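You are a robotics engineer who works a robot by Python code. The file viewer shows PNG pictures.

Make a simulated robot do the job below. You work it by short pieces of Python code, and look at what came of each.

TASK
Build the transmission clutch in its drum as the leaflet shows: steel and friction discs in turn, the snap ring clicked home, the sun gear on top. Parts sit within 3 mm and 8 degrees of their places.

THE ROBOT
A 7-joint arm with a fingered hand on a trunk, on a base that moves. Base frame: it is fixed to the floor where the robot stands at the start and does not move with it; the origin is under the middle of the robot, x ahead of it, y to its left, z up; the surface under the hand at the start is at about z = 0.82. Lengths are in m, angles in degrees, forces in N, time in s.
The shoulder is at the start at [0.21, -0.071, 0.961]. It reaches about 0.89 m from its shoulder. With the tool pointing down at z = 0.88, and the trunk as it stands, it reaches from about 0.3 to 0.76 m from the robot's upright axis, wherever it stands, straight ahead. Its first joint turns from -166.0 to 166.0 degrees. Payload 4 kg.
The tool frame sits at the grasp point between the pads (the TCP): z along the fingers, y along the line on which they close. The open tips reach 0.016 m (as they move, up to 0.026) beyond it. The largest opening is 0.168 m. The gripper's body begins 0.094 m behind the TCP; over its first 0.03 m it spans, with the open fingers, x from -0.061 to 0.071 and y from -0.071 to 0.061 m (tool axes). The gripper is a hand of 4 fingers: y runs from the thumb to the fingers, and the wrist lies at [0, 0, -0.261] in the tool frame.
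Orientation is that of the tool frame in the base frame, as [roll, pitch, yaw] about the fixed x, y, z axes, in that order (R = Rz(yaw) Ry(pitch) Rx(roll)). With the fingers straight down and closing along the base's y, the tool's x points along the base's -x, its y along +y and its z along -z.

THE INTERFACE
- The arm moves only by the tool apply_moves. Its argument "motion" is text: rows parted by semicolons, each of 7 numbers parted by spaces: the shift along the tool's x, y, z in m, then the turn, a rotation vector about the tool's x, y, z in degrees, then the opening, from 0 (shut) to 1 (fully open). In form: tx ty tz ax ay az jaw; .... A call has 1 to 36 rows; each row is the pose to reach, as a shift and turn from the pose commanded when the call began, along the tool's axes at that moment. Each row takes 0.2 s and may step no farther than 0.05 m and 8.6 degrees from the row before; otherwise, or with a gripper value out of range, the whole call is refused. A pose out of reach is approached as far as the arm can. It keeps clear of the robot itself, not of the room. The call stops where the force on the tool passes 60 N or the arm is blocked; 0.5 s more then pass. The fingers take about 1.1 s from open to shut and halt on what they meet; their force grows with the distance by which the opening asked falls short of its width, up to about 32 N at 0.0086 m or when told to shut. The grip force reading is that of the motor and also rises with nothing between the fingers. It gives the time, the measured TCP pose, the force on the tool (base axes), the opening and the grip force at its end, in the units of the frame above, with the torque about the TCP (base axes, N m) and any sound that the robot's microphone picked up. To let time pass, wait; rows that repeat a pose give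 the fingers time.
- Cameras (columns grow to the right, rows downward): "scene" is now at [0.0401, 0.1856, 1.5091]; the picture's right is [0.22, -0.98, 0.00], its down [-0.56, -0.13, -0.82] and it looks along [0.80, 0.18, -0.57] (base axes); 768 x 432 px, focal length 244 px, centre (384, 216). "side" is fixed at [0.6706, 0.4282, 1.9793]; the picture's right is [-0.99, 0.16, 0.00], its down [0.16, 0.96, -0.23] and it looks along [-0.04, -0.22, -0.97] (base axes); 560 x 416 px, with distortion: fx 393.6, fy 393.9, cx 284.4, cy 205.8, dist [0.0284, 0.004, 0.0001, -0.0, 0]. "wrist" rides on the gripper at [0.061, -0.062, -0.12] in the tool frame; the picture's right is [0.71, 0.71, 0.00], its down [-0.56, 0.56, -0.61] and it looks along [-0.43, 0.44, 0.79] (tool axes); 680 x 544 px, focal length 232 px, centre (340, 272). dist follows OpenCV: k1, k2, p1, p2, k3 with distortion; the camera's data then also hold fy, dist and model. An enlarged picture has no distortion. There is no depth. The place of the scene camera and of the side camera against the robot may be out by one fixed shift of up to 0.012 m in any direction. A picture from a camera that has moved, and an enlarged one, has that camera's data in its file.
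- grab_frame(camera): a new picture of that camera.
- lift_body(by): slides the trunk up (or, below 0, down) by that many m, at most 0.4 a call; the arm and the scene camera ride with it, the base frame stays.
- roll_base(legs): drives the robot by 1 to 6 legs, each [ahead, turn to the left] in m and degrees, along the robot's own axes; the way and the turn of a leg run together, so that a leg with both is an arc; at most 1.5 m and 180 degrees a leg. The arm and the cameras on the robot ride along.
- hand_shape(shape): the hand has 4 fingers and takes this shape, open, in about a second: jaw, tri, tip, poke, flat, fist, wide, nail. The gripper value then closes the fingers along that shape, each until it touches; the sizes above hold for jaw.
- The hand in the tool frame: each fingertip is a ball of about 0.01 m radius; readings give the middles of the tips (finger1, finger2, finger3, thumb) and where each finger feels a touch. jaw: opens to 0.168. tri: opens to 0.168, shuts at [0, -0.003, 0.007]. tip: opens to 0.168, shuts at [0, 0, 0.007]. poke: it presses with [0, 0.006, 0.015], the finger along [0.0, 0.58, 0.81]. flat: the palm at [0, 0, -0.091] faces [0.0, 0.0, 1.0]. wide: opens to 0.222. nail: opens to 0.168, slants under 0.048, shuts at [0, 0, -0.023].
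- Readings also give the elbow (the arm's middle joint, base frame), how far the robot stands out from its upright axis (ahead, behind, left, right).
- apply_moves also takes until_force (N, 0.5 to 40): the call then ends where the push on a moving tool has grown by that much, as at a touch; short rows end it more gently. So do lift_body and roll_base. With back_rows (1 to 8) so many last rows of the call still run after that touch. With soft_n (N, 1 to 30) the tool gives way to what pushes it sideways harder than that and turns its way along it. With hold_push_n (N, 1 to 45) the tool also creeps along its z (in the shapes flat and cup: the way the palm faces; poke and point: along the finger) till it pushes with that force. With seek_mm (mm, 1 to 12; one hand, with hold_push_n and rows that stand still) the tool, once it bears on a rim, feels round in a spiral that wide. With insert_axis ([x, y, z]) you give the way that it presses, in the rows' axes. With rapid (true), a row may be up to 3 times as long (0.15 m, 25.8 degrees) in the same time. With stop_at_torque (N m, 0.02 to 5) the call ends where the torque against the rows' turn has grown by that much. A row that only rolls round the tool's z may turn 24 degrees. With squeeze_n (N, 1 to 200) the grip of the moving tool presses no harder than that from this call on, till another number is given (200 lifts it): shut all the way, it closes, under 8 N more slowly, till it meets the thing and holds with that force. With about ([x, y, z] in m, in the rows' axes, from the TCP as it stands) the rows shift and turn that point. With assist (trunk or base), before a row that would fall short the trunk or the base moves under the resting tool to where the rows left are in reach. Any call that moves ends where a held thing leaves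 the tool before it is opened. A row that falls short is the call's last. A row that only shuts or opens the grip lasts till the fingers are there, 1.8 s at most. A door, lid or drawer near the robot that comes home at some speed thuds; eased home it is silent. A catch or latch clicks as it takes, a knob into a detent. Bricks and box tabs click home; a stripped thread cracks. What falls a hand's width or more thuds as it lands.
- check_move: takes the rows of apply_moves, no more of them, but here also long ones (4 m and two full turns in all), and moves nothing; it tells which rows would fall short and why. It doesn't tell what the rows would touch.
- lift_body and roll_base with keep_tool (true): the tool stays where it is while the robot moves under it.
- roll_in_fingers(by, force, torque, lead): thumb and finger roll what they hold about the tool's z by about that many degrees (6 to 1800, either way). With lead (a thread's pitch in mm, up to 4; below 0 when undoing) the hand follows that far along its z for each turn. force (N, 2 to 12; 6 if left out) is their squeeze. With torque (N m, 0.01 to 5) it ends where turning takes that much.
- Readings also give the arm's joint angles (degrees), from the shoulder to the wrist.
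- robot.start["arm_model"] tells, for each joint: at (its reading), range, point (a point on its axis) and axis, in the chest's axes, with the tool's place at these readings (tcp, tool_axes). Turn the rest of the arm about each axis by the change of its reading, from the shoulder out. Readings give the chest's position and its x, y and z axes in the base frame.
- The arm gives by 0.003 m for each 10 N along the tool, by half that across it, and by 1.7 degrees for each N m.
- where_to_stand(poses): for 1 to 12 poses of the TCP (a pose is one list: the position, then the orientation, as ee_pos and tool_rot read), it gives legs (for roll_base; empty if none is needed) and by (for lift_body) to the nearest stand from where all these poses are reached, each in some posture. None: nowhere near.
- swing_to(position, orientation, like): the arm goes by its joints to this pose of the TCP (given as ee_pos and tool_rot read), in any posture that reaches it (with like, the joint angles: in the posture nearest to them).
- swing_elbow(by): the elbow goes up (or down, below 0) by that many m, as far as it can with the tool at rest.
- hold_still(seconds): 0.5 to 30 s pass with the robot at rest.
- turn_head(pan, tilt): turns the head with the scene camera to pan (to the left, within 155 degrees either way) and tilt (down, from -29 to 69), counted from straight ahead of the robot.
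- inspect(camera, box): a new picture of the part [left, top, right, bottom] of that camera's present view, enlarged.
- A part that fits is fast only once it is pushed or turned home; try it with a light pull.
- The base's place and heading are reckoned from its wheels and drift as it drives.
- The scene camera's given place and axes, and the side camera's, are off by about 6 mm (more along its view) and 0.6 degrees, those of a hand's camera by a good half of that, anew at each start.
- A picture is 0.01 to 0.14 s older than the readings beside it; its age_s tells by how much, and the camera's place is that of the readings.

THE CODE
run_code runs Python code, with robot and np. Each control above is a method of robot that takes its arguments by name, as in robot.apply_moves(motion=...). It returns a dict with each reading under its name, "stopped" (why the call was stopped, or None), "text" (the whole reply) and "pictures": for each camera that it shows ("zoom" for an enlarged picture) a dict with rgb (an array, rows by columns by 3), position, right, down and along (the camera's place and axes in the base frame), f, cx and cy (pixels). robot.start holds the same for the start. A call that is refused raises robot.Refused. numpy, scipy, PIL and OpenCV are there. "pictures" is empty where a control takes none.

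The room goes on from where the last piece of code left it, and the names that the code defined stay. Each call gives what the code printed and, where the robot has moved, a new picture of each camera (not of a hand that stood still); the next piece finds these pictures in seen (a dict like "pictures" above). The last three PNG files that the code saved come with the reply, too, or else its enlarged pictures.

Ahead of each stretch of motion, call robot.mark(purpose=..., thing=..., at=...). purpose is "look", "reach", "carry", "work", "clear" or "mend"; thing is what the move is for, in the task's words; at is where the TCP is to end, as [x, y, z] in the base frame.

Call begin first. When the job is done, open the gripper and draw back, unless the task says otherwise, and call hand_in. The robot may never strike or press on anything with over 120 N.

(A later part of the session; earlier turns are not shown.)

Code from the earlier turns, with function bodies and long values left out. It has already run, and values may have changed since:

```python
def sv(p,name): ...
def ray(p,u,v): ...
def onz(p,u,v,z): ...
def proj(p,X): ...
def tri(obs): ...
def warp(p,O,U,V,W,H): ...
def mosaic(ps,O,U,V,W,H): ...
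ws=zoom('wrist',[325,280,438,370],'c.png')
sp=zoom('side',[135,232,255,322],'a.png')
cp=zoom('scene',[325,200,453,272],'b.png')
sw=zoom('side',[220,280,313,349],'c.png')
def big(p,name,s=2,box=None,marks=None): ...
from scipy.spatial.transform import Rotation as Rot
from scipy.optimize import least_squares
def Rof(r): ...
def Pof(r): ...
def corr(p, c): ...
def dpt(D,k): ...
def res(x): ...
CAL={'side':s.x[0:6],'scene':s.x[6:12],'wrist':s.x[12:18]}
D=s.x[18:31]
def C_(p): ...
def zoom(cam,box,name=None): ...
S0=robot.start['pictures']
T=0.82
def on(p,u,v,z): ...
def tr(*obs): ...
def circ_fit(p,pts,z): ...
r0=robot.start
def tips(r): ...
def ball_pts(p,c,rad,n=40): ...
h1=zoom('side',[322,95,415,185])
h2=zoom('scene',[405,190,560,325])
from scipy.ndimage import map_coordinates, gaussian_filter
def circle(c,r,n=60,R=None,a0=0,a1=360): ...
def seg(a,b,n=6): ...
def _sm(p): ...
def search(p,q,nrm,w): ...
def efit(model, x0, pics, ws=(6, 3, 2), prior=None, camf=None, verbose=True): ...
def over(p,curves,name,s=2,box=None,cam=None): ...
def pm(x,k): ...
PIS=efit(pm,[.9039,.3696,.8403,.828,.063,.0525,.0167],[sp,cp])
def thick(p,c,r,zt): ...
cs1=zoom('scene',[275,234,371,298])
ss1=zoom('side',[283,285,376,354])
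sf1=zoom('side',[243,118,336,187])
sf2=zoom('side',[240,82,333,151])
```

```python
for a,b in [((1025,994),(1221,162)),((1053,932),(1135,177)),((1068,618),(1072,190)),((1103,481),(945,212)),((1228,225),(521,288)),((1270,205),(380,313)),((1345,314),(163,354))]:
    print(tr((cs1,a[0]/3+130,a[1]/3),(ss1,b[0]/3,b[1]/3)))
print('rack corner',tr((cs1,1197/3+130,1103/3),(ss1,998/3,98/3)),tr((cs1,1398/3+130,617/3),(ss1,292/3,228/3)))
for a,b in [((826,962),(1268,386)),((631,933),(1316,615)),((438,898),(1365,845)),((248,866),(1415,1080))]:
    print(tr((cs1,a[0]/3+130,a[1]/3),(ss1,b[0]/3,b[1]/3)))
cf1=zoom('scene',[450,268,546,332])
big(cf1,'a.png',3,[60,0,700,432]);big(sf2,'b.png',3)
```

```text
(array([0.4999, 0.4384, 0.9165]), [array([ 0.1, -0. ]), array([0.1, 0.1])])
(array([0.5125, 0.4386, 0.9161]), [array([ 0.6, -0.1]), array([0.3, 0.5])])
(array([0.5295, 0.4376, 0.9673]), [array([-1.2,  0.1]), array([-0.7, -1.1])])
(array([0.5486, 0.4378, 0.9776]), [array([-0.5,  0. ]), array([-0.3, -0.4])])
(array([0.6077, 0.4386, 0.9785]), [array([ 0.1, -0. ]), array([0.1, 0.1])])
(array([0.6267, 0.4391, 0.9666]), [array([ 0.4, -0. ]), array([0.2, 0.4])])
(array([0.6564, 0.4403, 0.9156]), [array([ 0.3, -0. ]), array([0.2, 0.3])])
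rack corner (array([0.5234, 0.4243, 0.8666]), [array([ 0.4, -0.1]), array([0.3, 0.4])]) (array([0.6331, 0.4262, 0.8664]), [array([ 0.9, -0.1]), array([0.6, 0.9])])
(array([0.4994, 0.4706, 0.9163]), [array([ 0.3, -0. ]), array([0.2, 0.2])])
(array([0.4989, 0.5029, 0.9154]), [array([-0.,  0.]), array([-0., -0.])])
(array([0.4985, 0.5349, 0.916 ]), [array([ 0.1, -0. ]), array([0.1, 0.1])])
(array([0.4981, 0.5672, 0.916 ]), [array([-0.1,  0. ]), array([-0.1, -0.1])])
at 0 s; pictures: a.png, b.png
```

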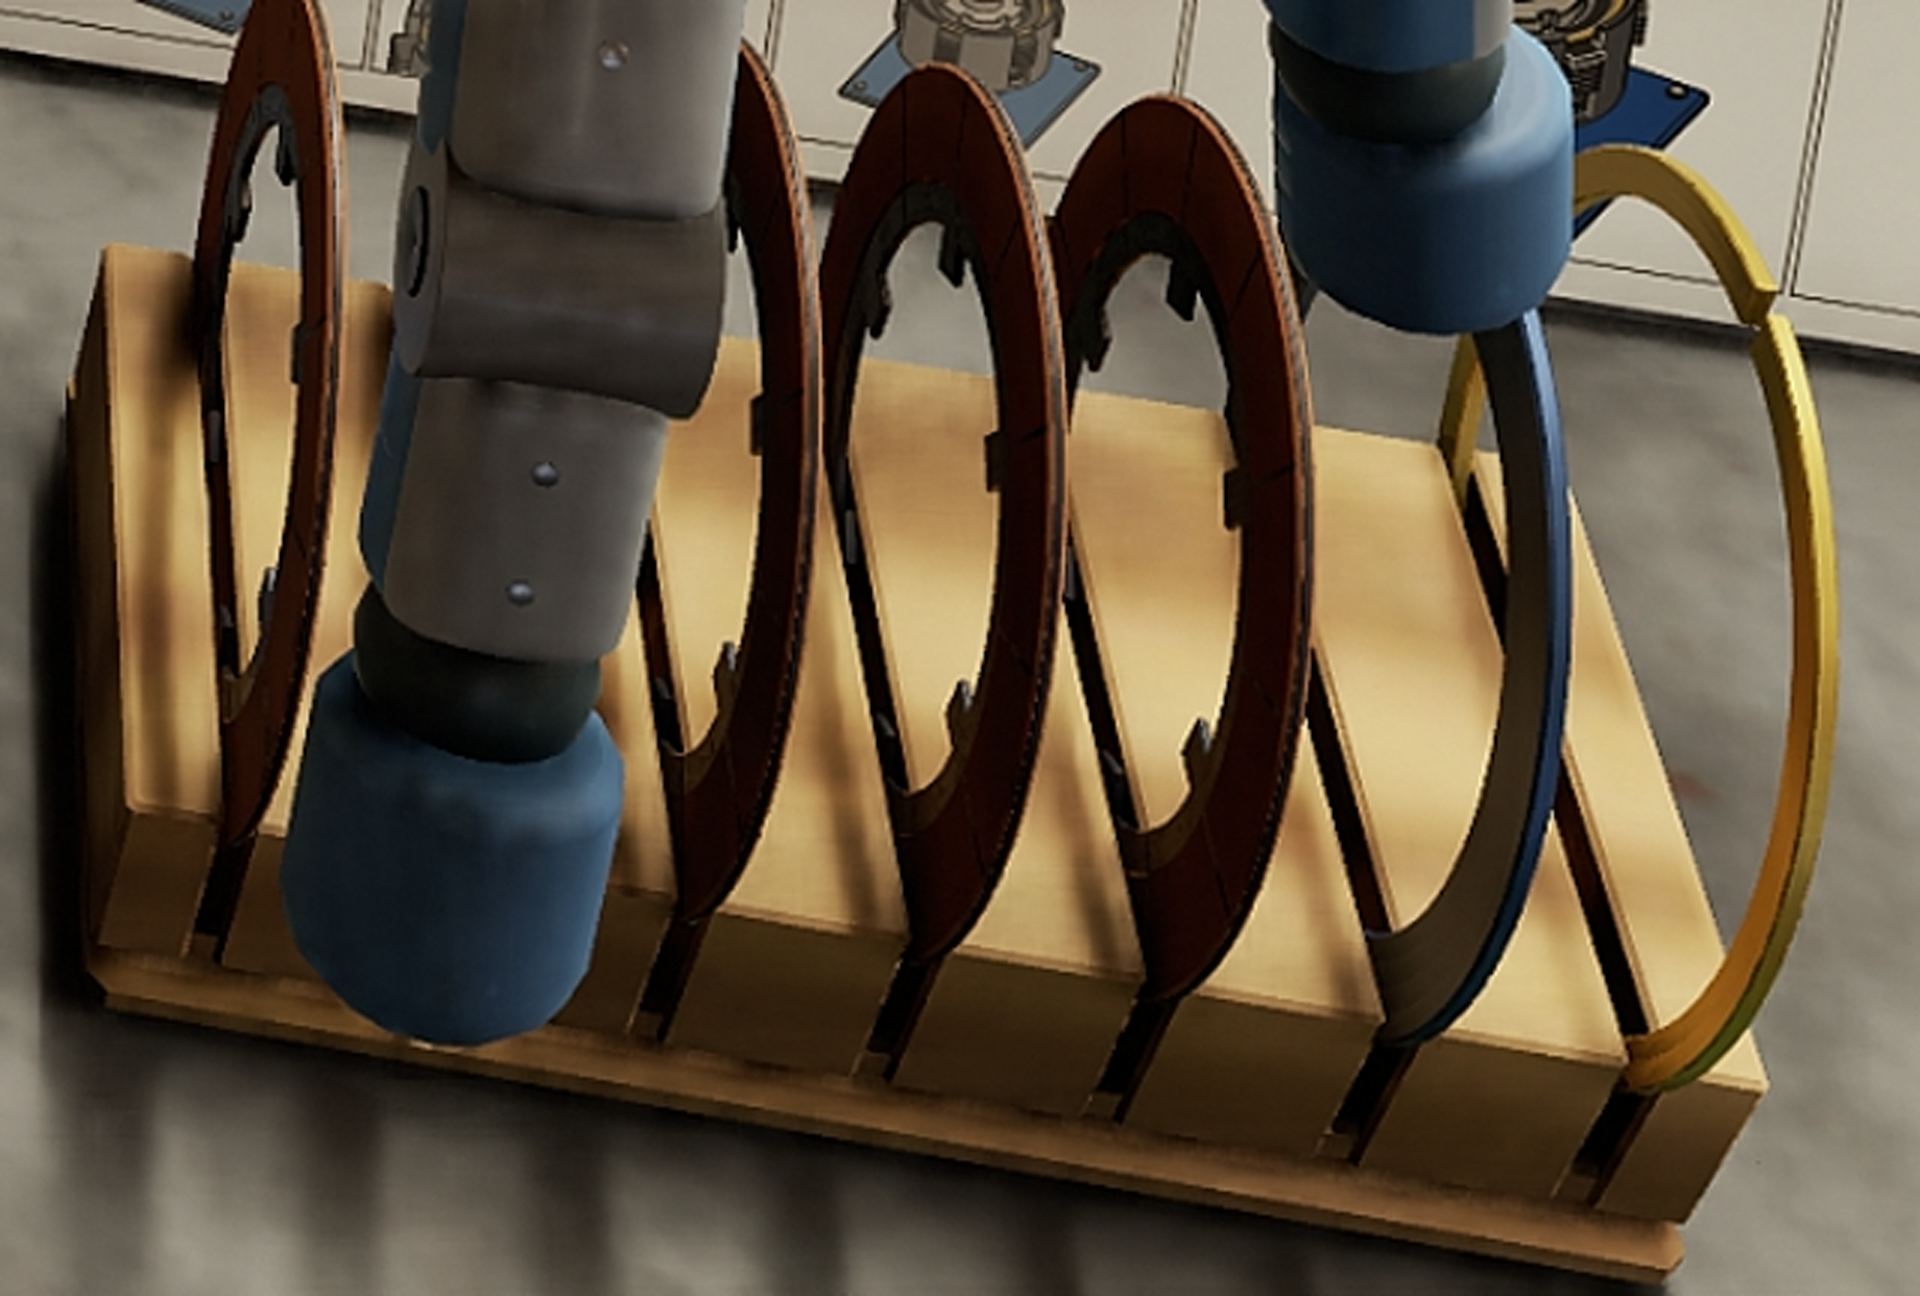

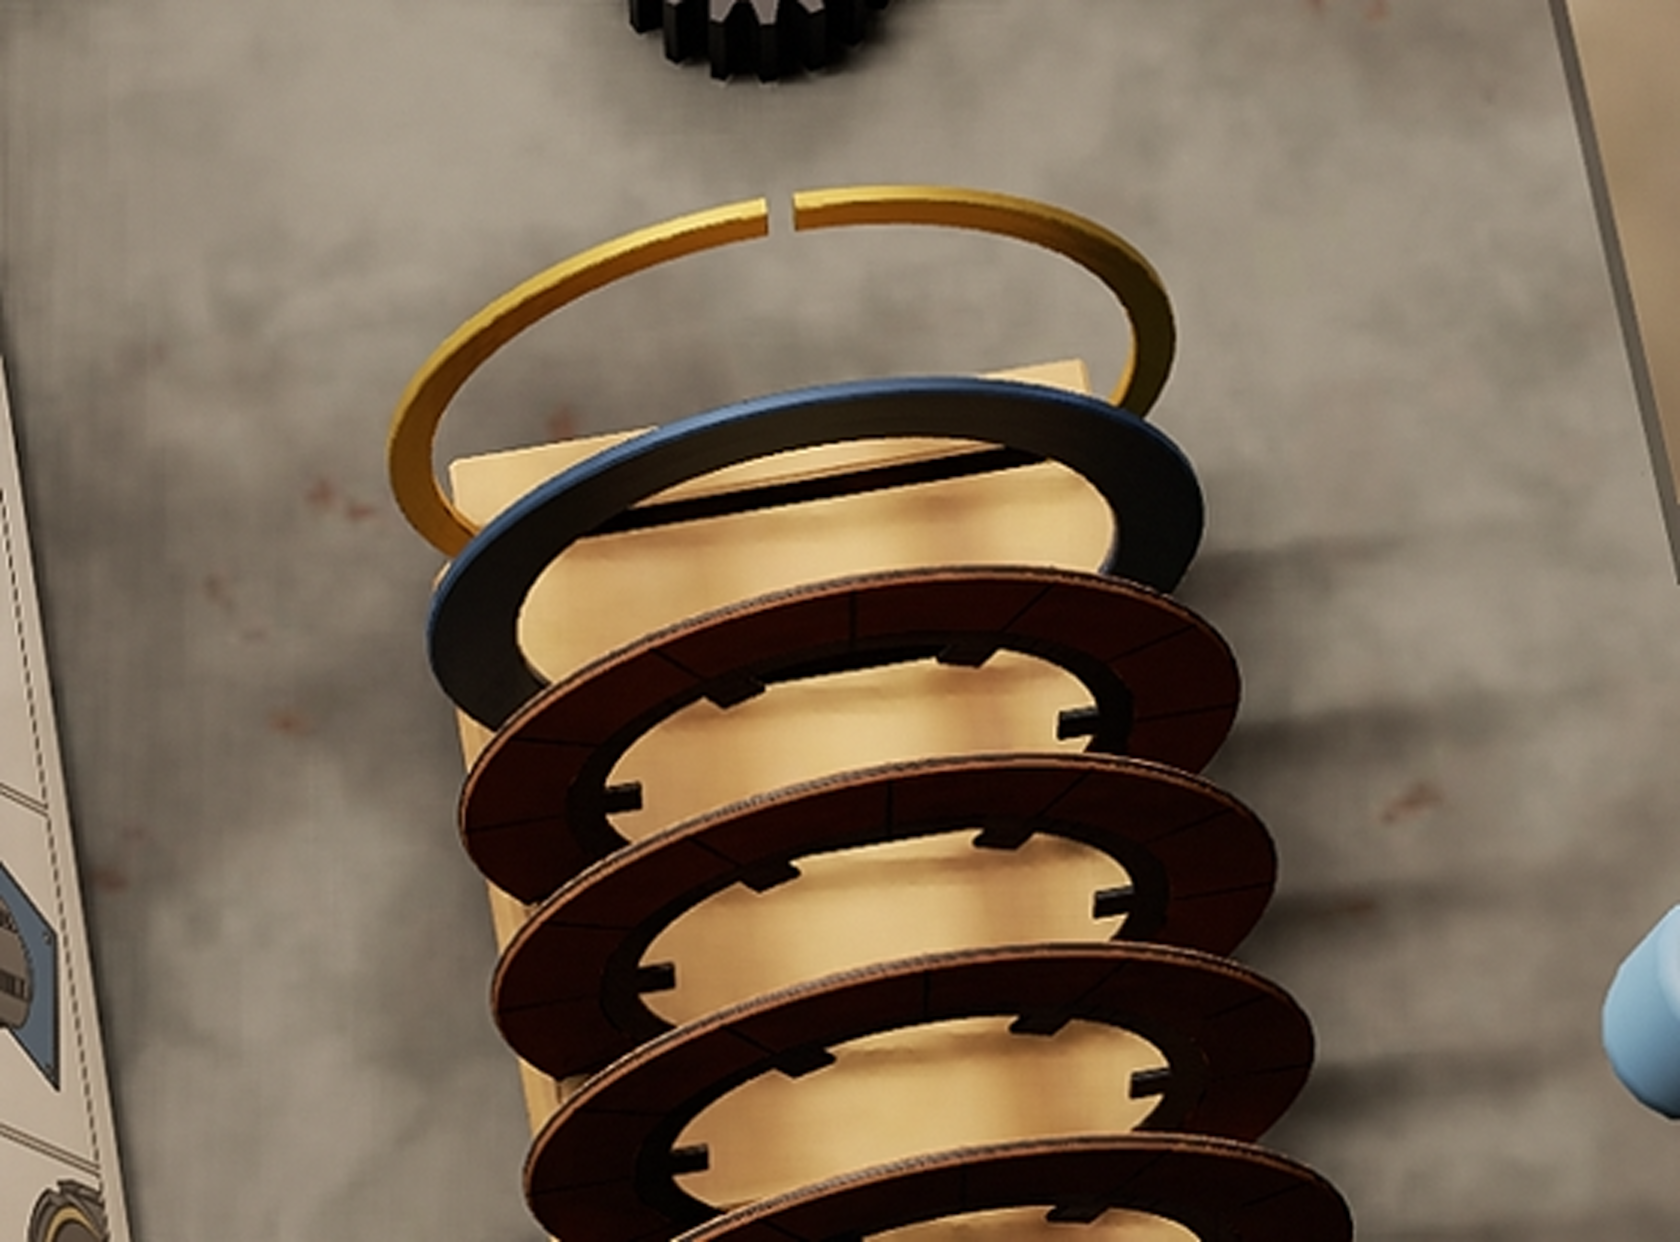

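```python
def Rz(a): return Rot.from_euler('z',a,degrees=True).as_matrix()
def Rx(a): return Rot.from_euler('x',a,degrees=True).as_matrix()
def Ry(a): return Rot.from_euler('y',a,degrees=True).as_matrix()
def Rv(yaw=0.7,lean=0): return Rz(yaw)@Rx(90+lean)   # local x->world x, local y->up, local z-> -y
def teeth(c,R,r0,r1,hw,ks=range(6),ph=0,n=4):
    out=[]
    for k in ks:
        A=R@Rz(60*k+ph)
        out+=[c+seg([r0,hw,0],[r1,hw,0],n)@A.T,c+seg([r0,-hw,0],[r1,-hw,0],n)@A.T,c+seg([r1,-hw,0],[r1,hw,0],n)@A.T]
    return out
def ony(p,u,v,y):
    o,d=ray(C_(p),u,v);return o+d*(y-o[1])/d[1]
print(tr((sf2,778/3,200/3),(cf1,1772/3+60,305/3)))
print(tr((sf1,1150/3,803/3),(cf1,268/3+60,585/3)))
print(tr((sf2,1060/3,720/3),(cf1,1200/3+60,735/3)),tr((sf2,640/3,795/3),(cf1,1100/3+60,350/3)))
def fm(x,k):
    cx,cy,cz,lean,ro,ri,rt,hw,dy=x;out=[]
    R=Rv(0.7,lean*100)
    for i in ([0,1,2,3,4] if k==0 else [0,3,4]):
        c=np.array([cx+i*dy*0.0122,cy-i*dy,cz]);f=c+[0,.0015,0];b=c-[0,.0015,0]
        if k==0:
            out+=[circle(b,ro,30,R,10,170)]+[circle(f,ri,5,R,a+12,a+48) for a in (0,60,120)]+teeth(f,R,ri,rt,hw,[1,2])
        else:
            out+=[circle(b,ro,30,R,70,200),circle(f,ri,8,R,72,108),circle(f,ri,8,R,132,168)]
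    return out
FR=efit(fm,[.583,.053,.895,0.0,.065,.042,.036,.0035,.033],[sf1,cf1],ws=(8,4,2));print(FR)
over(sf1,fm(FR,0),'a.png',3);over(cf1,fm(FR,1),'b.png',3,[60,0,700,432])
```

```text
(array([ 0.5855, -0.1389,  0.963 ]), [array([0.1, 0.5]), array([ 0.6, -0.1])])
(array([0.5476, 0.0541, 0.8962]), [array([0.1, 0.3]), array([ 0.3, -0. ])])
(array([ 0.5492, -0.0751,  0.8967]), [array([0. , 0.1]), array([ 0.1, -0. ])]) (array([ 0.6196, -0.0733,  0.8966]), [array([-0. , -0.2]), array([-0.2,  0. ])])
n [307, 112] med 0.29
[ 0.5827  0.0532  0.8983 -0.0228  0.0629  0.0407  0.0336  0.0046  0.0322]
at 0 s; pictures: a.png, b.png
```

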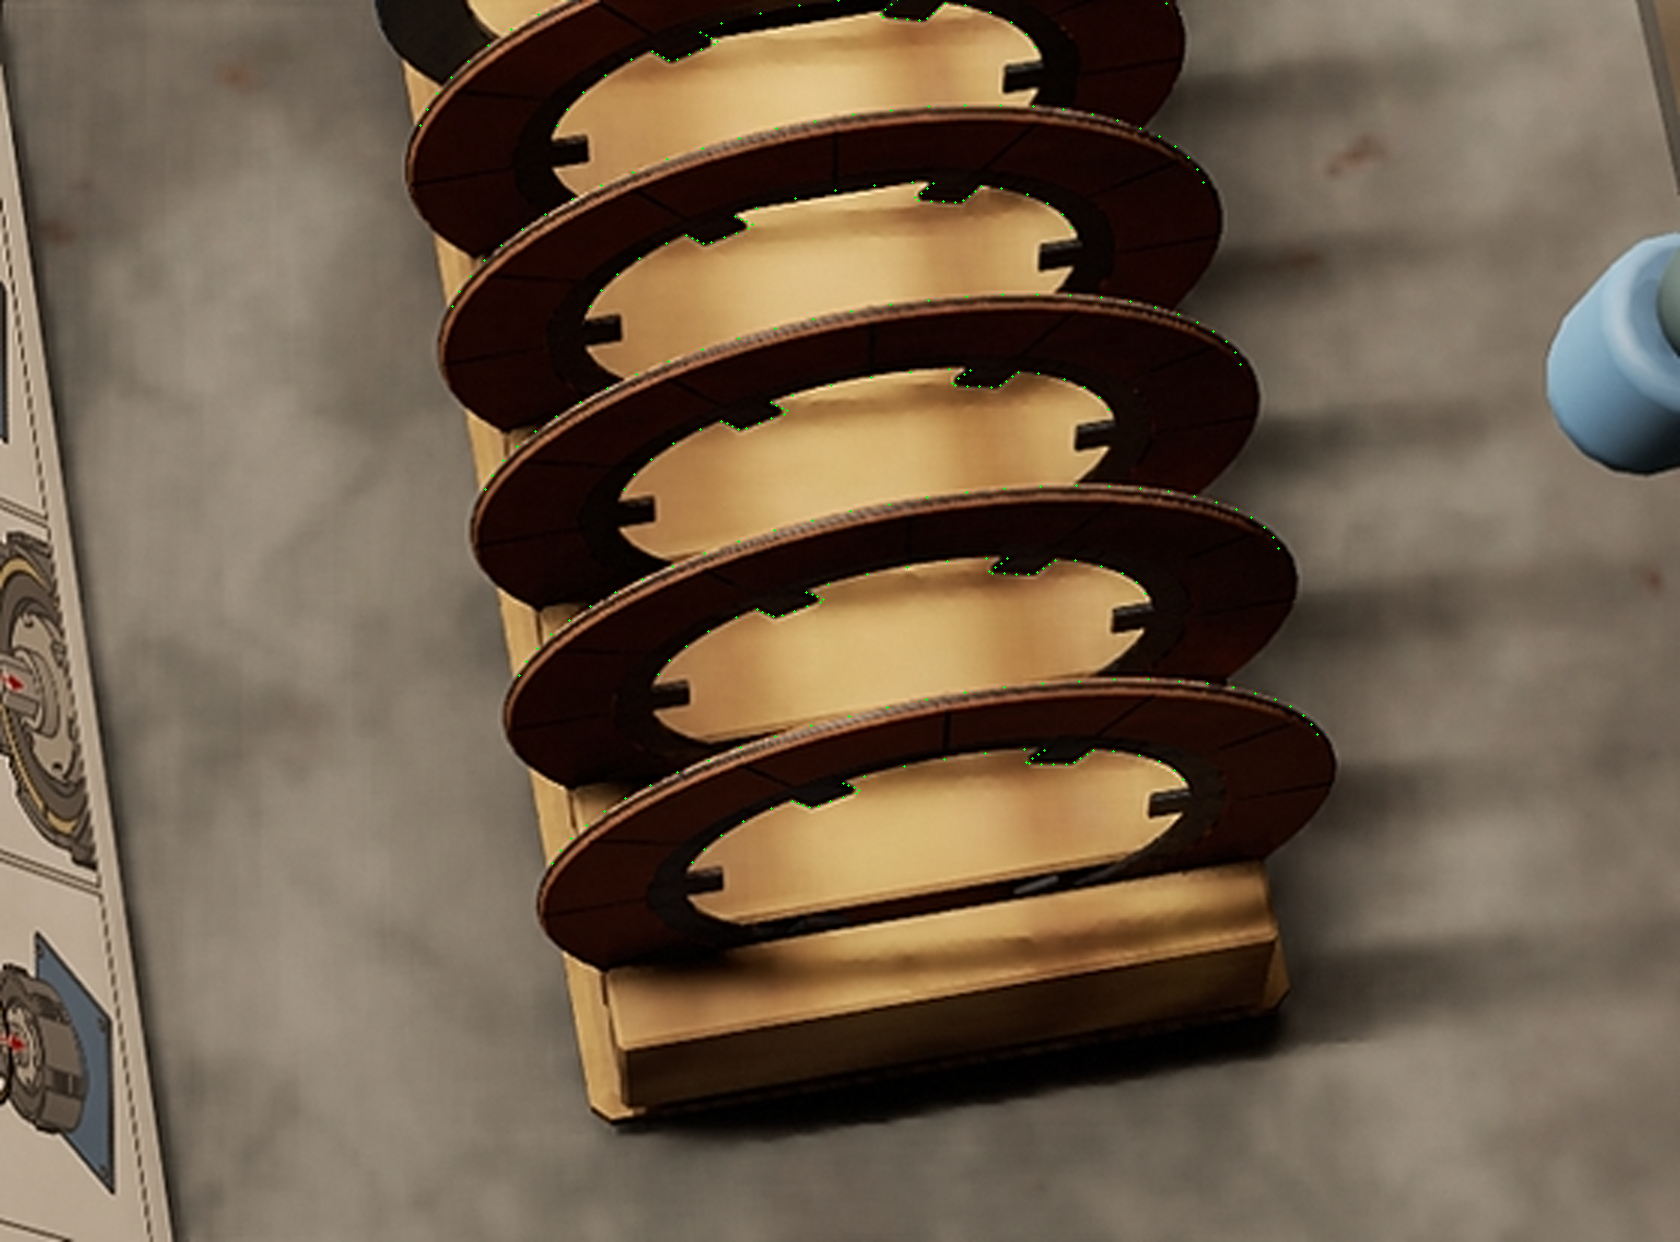

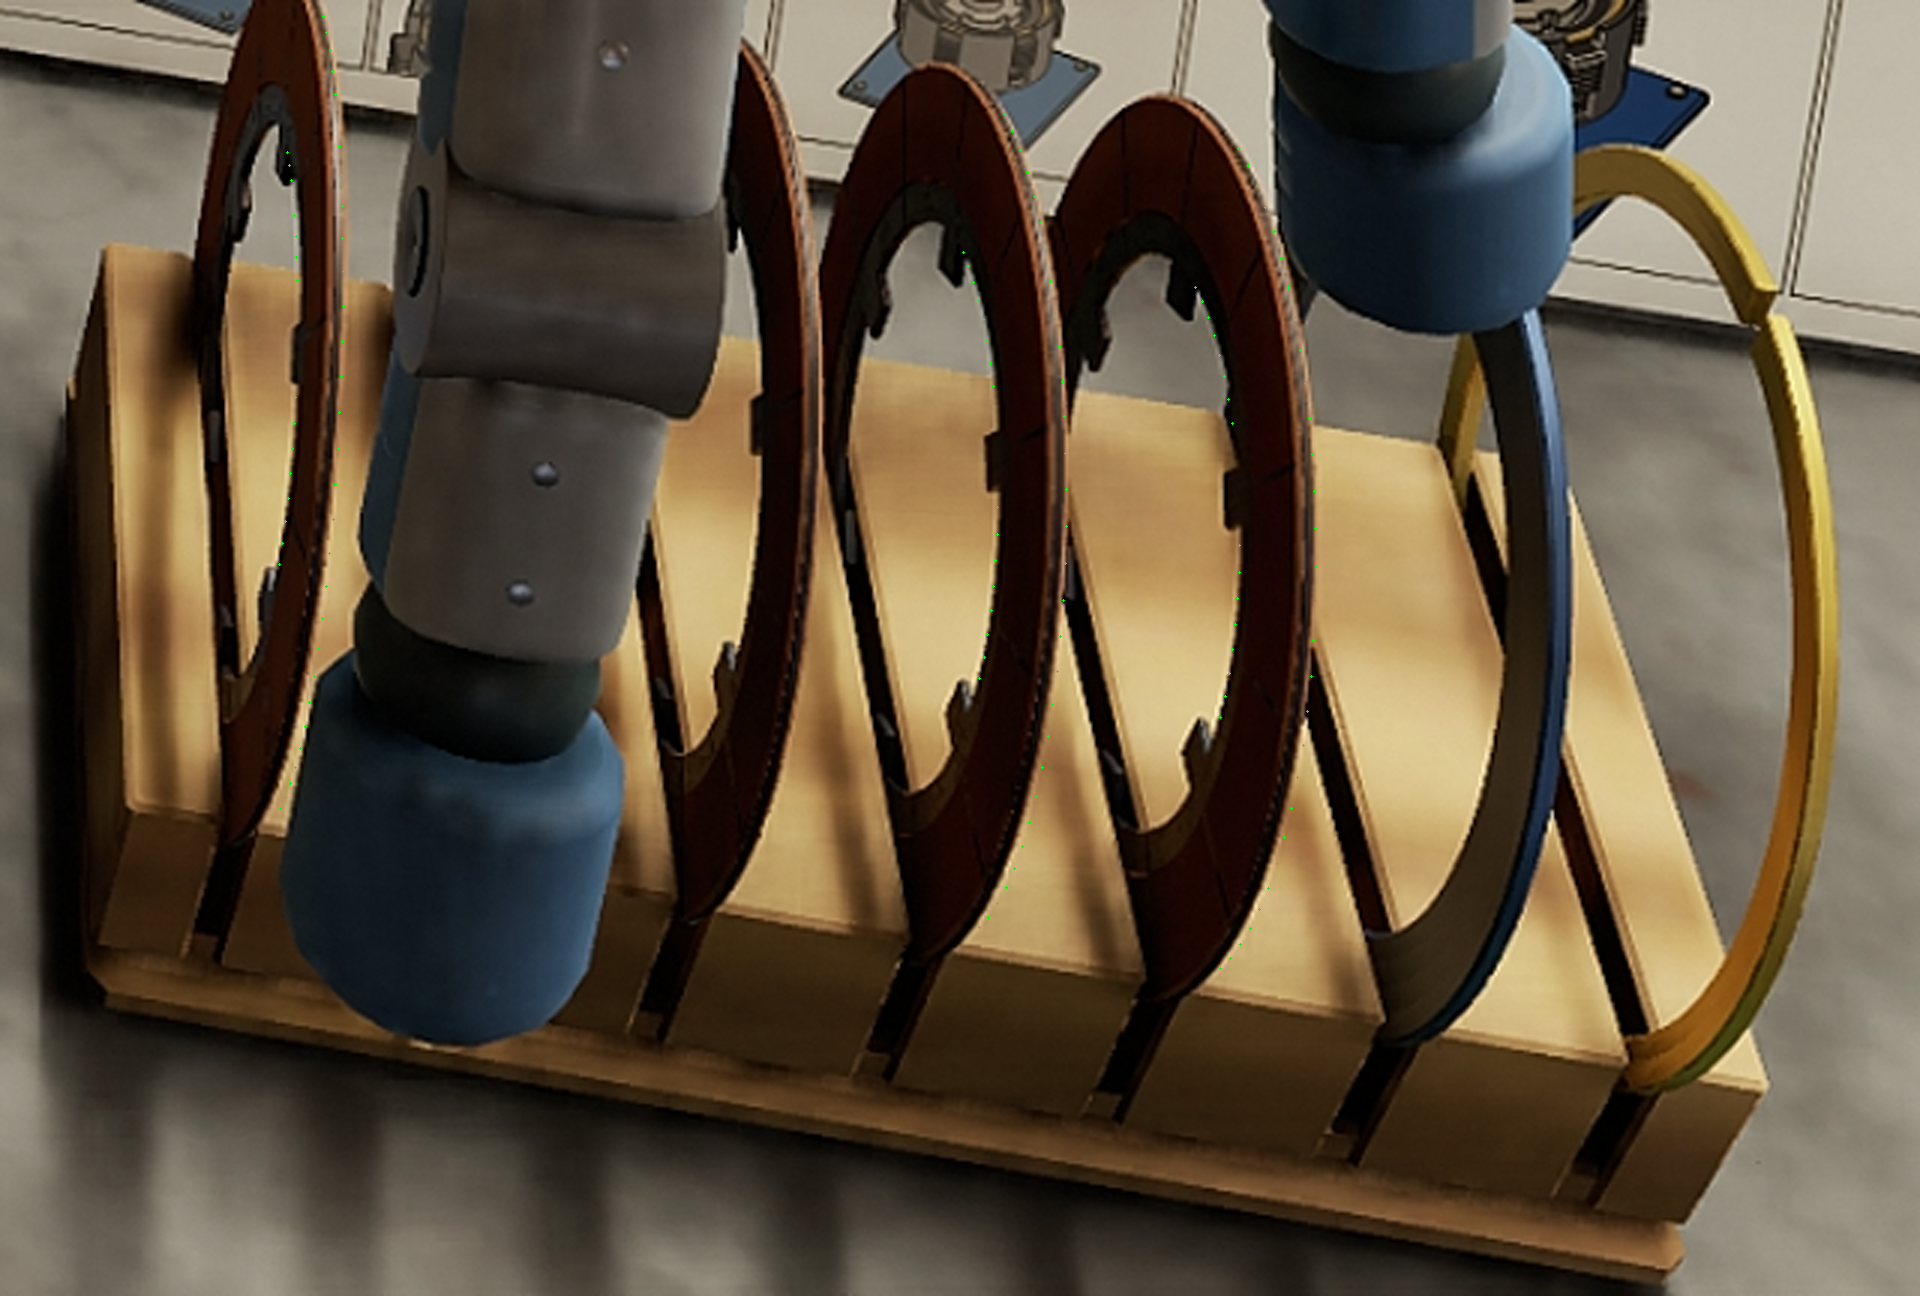

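```python
from scipy.spatial.transform import Slerp
G=np.zeros(3)   # reported frame -> my table frame (x,y,deg), found from pictures after each drive
LAST=robot.start; LOG=[]
def GR(g=None):
    g=G if g is None else g; return Rz(g[2]),np.array([g[0],g[1],0])
def pose(r=None):
    r=r or LAST;A,t=GR();return A@Pof(r)+t,A@Rof(r)
def unG(p):
    A,t=GR();return A.T@(np.asarray(p,float)-t)
def C_(p,g=None):
    q=corr(p,CAL[p['cam']])
    if p['cam']!='side':
        A,t=GR(p.get('G',np.zeros(3)) if g is None else g)
        q['position']=A@q['position']+t
        for k in ('right','down','along'): q[k]=A@q[k]
    return q
def zoom(cam,box,name=None):
    p=robot.inspect(camera=cam,box=[int(round(b)) for b in box])['pictures']['zoom'];p['cam']=cam;p['G']=G;p['r']=LAST
    if name: sv(p,name)
    return p
def grab(cam):
    p=robot.grab_frame(camera=cam)['pictures'][cam];p['cam']=cam;p['G']=G;p['r']=LAST;return p
SZ={'scene':(768,432),'side':(560,416),'wrist':(680,544)}
def zat(cam,X,k=6,name=None,full=None):
    f=full or grab(cam);u,v=proj(C_(f),X);W,H=SZ[cam];w,h=W/k,H/k
    u=np.clip(u,w/2,W-w/2);v=np.clip(v,h/2,H-h/2)
    return zoom(cam,[u-w/2,v-h/2,u+w/2,v+h/2],name)
def note(r,full=False):
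    global LAST
    LAST=r;LOG.append({k:v for k,v in r.items() if k!='pictures'})
    p,R=pose(r)
    if full: print(r['text'])
    else:
        print('t',r['clock'],'p',p,'rot',r['tool_rot'],'F',r['wrist_force'],'M',r['ft_torque'],'w',r['gripper_width'],'g',r['grip_force'],'stop',r['stopped'])
        base=('clock','ee_pos','tool_rot','wrist_force','ft_torque','gripper_width','grip_force','shape','fingertips','joint angles','elbow','trunk travel','robot x','stands out','chest','head pan')
        for l in r['text'].split('\n'):
            if not l.startswith(base): print('   ',l)
    return r
def mark(purpose,thing,at): robot.mark(purpose=purpose,thing=thing,at=[round(float(a),4) for a in unG(at)])
def Rdown(yang):  # fingers down, closing line (tool y) at this heading
    return Rz(yang-90)@np.diag([-1.,1,-1])
mark('reach','piston',[PIS[0],PIS[1],0.843])
note(robot.lift_body(by=0.06))
note(robot.roll_base(legs=[[0.04,75],[0.159,0],[0.131,-75]]),True)
note(robot.hand_shape(shape='tip'),True)
```

```text
t 1.4 p [0.4098 0.0972 1.2074] rot [-180.0, 0.2, 180.0] F [-0.2, 0.0, -0.6] M [0.0, -0.01, 0.01] w 0.1678 g 0.0 stop None
clock: 9.0
ee_pos: [0.5826, 0.3492, 1.2074]
tool_rot: [-179.9, 0.1, -179.6]
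wrist_force: [-0.1, -0.7, 0.5]
ft_torque: [0.01, 0.0, -0.03]
gripper_width: 0.1678
grip_force: 0.0
shape: jaw
fingertips: [[0.0929, 0.0, 0.0063], [-0.0001, 0.093, 0.0075], [-0.0935, 0.0001, 0.0075], [0.0005, -0.0927, 0.0058]]
joint angles: [25.6, -65.5, -9.7, 86.0, -0.2, 103.7, -49.9]
elbow: [0.3745, 0.172, 1.3674]
trunk travel left (down, up): [-0.585, 0.005]
robot x, y, heading: [0.1731, 0.2517, 0.4]
stands out: [0.515, 0.255, 0.267, 0.267]
chest position: [0.1735, 0.2511, 1.1002]
chest axes: [[1.0, 0.0065, -0.0004], [-0.0065, 1.0, 0.0002], [0.0004, -0.0001, 1.0]]
head pan, tilt: [12.7, 35.1]
clock: 9.9
ee_pos: [0.5818, 0.35, 1.2075]
tool_rot: [-179.8, 0.2, -179.6]
wrist_force: [-0.8, -0.3, 0.6]
ft_torque: [0.01, 0.01, 0.0]
gripper_width: 0.1678
grip_force: 0.1
shape: tip
fingertips: [[0.1198, -0.0003, -0.0088], [-0.0001, 0.093, 0.0075], [-0.1199, -0.0001, -0.0093], [0.0005, -0.0927, 0.0058]]
joint angles: [25.6, -65.5, -9.7, 86.0, -0.3, 103.7, -49.7]
elbow: [0.3765, 0.1733, 1.3661]
trunk travel left (down, up): [-0.585, 0.005]
robot x, y, heading: [0.1729, 0.2517, 0.4]
stands out: [0.543, 0.255, 0.267, 0.267]
chest position: [0.1734, 0.2506, 1.1004]
chest axes: [[1.0, 0.0077, 0.0], [-0.0077, 1.0, -0.0001], [0.0, 0.0001, 1.0]]
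head pan, tilt: [12.7, 35.1]
at 10 s; pictures: scene, wrist, side
```

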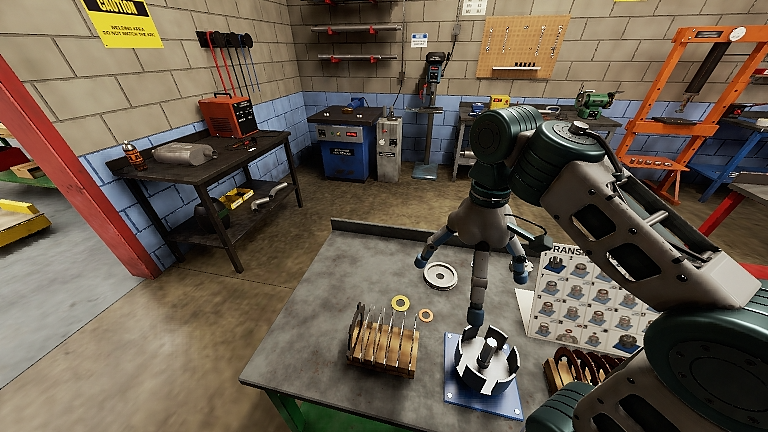

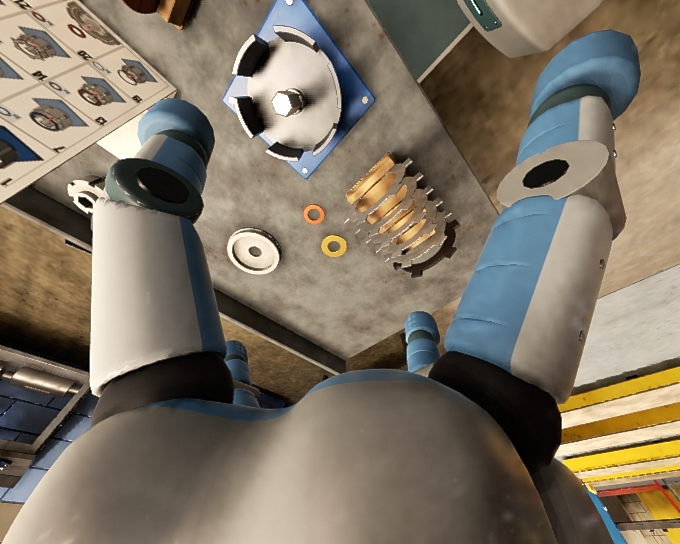

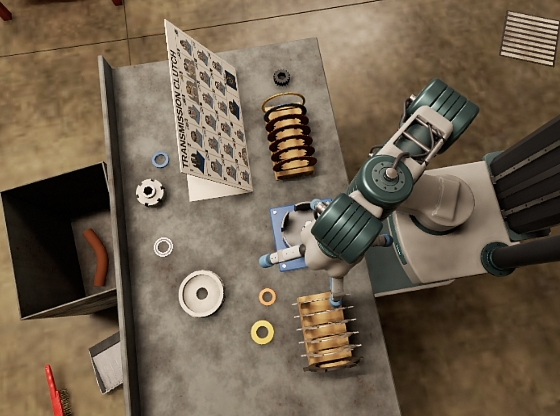

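```python
def grads(p):
    if '_g' not in p:
        s=_sm(p);p['_g']=[(np.gradient(c,axis=1),np.gradient(c,axis=0)) for c in s]
    return p['_g']
def match(p,curves,W=12,cam=None,shift=(0,0)):
    cam=cam or C_(p);Q=[proj(cam,c)+shift for c in curves]
    Tn=np.concatenate([np.gradient(q,axis=0) for q in Q]);q=np.concatenate(Q)
    Tn/=np.linalg.norm(Tn,axis=1)[:,None]+1e-12;n=np.c_[-Tn[:,1],Tn[:,0]]
    h,w=p['rgb'].shape[:2]
    if ((q[:,0]>0)&(q[:,0]<w)&(q[:,1]>0)&(q[:,1]<h)).mean()<.6: return None,0
    d=np.arange(-W,W+1);dx,dy=np.meshgrid(d,d);S=np.c_[dx.ravel(),dy.ravel()].astype(float)
    def score(S):
        P=q[None]+S[:,None];v=0
        for gx,gy in grads(p):
            co=[P[...,1]-.5,P[...,0]-.5]
            v=v+(map_coordinates(gx,co,order=1)*n[:,0]+map_coordinates(gy,co,order=1)*n[:,1])**2
        return np.tanh(np.sqrt(v)/40).mean(1)
    sc=score(S);b=S[sc.argmax()]
    for w_ in (2.5,1.5):
        o,ok=search(p,q+b,n,w_)
        if ok.sum()<6: return None,0
        wt=ok*1.0
        for _ in range(4):
            e=np.linalg.solve((n*wt[:,None]).T@n+.05*np.eye(2),(n*wt[:,None]).T@o);wt=ok/(1+((o-n@e)/.7)**2)
        b=b+e
    return b+shift,score(b[None])[0]
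def hexc(c,r,psi,n=5,R=None):
    V=[np.array([r*np.cos(psi+k*np.pi/3),r*np.sin(psi+k*np.pi/3),0]) for k in range(7)]
    if R is not None: V=[R@v for v in V]
    return [seg(c+V[k],c+V[k+1],n) for k in range(6)]
def wall(D,k):
    x,y,psi,Ro,Ri,ao,ai,zf,zt=D[:9];c=[x,y,zt];a=np.degrees(psi)+60*k
    o=circle(c,Ro-.0004,10,None,a+np.degrees(ao),a+60-np.degrees(ao));i=circle(c,Ri+.0004,10,None,a+np.degrees(ai),a+60-np.degrees(ai))
    return [o,i,seg(o[0],i[0],4),seg(o[-1],i[-1],4)]
PT={'or':[.7212,.4089,.8267],'ye':[.7492,.5013,.8275],'brg':[1.001,.2181,.8255],'pis':[.9032,.3696,.8431],'blue':[.9844,-.0524,.830]}
PR={'or':(.0236,.0145),'ye':(.0318,.0166),'brg':(.0277,.0166),'pis':(.0631,.0524),'blue':(.0258,.0167)}
def fpt(k,D,PT):
    if k in PT: return np.array(PT[k])
    if k[0]=='w': a=D[2]+(k[1]+.5)*np.pi/3;return np.array([D[0]+.07*np.cos(a),D[1]+.07*np.sin(a),D[8]])
    if k[0]=='H': return np.array([D[0],D[1],D[9]])
    return dpt(D,k)
def fcur(k):
    if k in PT: return [circle(PT[k],r,36) for r in PR[k]]
    if k[0]=='w': return wall(D,k[1])
    if k[0]=='H': return hexc(fpt(k,D,PT),D[10],D[2])
    return hexc(dpt(D,k),.0052,D[2],3)
DK=[('w',i) for i in range(6)]+[('H',)]+[('b',a) for a in (45,135,225,315)]
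OBS=[]
def detect(p,keys,W=25,name=None,thr=.35,w2=4):
    cam=C_(p);sh_,sc=match(p,sum([fcur(k) for k in keys],[]),W,cam);out=[];M=[]
    if sh_ is None: print('none');return []
    for k in keys:
        b,s=match(p,fcur(k),w2,cam,sh_)
        if b is None or s<thr: continue
        u,v=proj(cam,fpt(k,D,PT))+b;out.append((p,k,u,v));M+=[proj(cam,c)+b for c in fcur(k)]
    print(p['cam'],'shift',sh_.round(1),[o[1] for o in out])
    if name: big(p,name,2,None,M)
    return out
G=np.zeros(3);GS=[G]
f=grab('wrist');w1=zat('wrist',[.58,.25,.9],3.2,full=f);w2=zat('wrist',[.735,.455,.826],6,full=f);w3=zat('wrist',PT['pis'],6,full=f)
f=grab('scene');c1=zat('scene',[.58,.25,.89],4,full=f);c2=zat('scene',[.8,.44,.83],6,full=f)
o1=detect(w1,DK,40,'a.png')+detect(w2,['or','ye'],40)+detect(w3,['pis'],40)
o2=detect(c1,DK,30,'b.png')+detect(c2,['or','ye','pis'],30,'c.png')
```

```text
wrist shift [-5.2  2.6] [('w', 0), ('w', 1), ('w', 2), ('w', 3), ('w', 4), ('w', 5), ('H',), ('b', 45), ('b', 135), ('b', 315)]
wrist shift [-7.8  1.9] ['or', 'ye']
wrist shift [-7.8  2.2] ['pis']
scene shift [ 0.8 -2.4] [('w', 0), ('w', 1), ('w', 2), ('w', 3), ('w', 4), ('w', 5), ('H',), ('b', 45), ('b', 135), ('b', 225), ('b', 315)]
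scene shift [ 1.6 -1.8] ['or', 'ye', 'pis']
at 10 s; pictures: a.png, b.png, c.png
```

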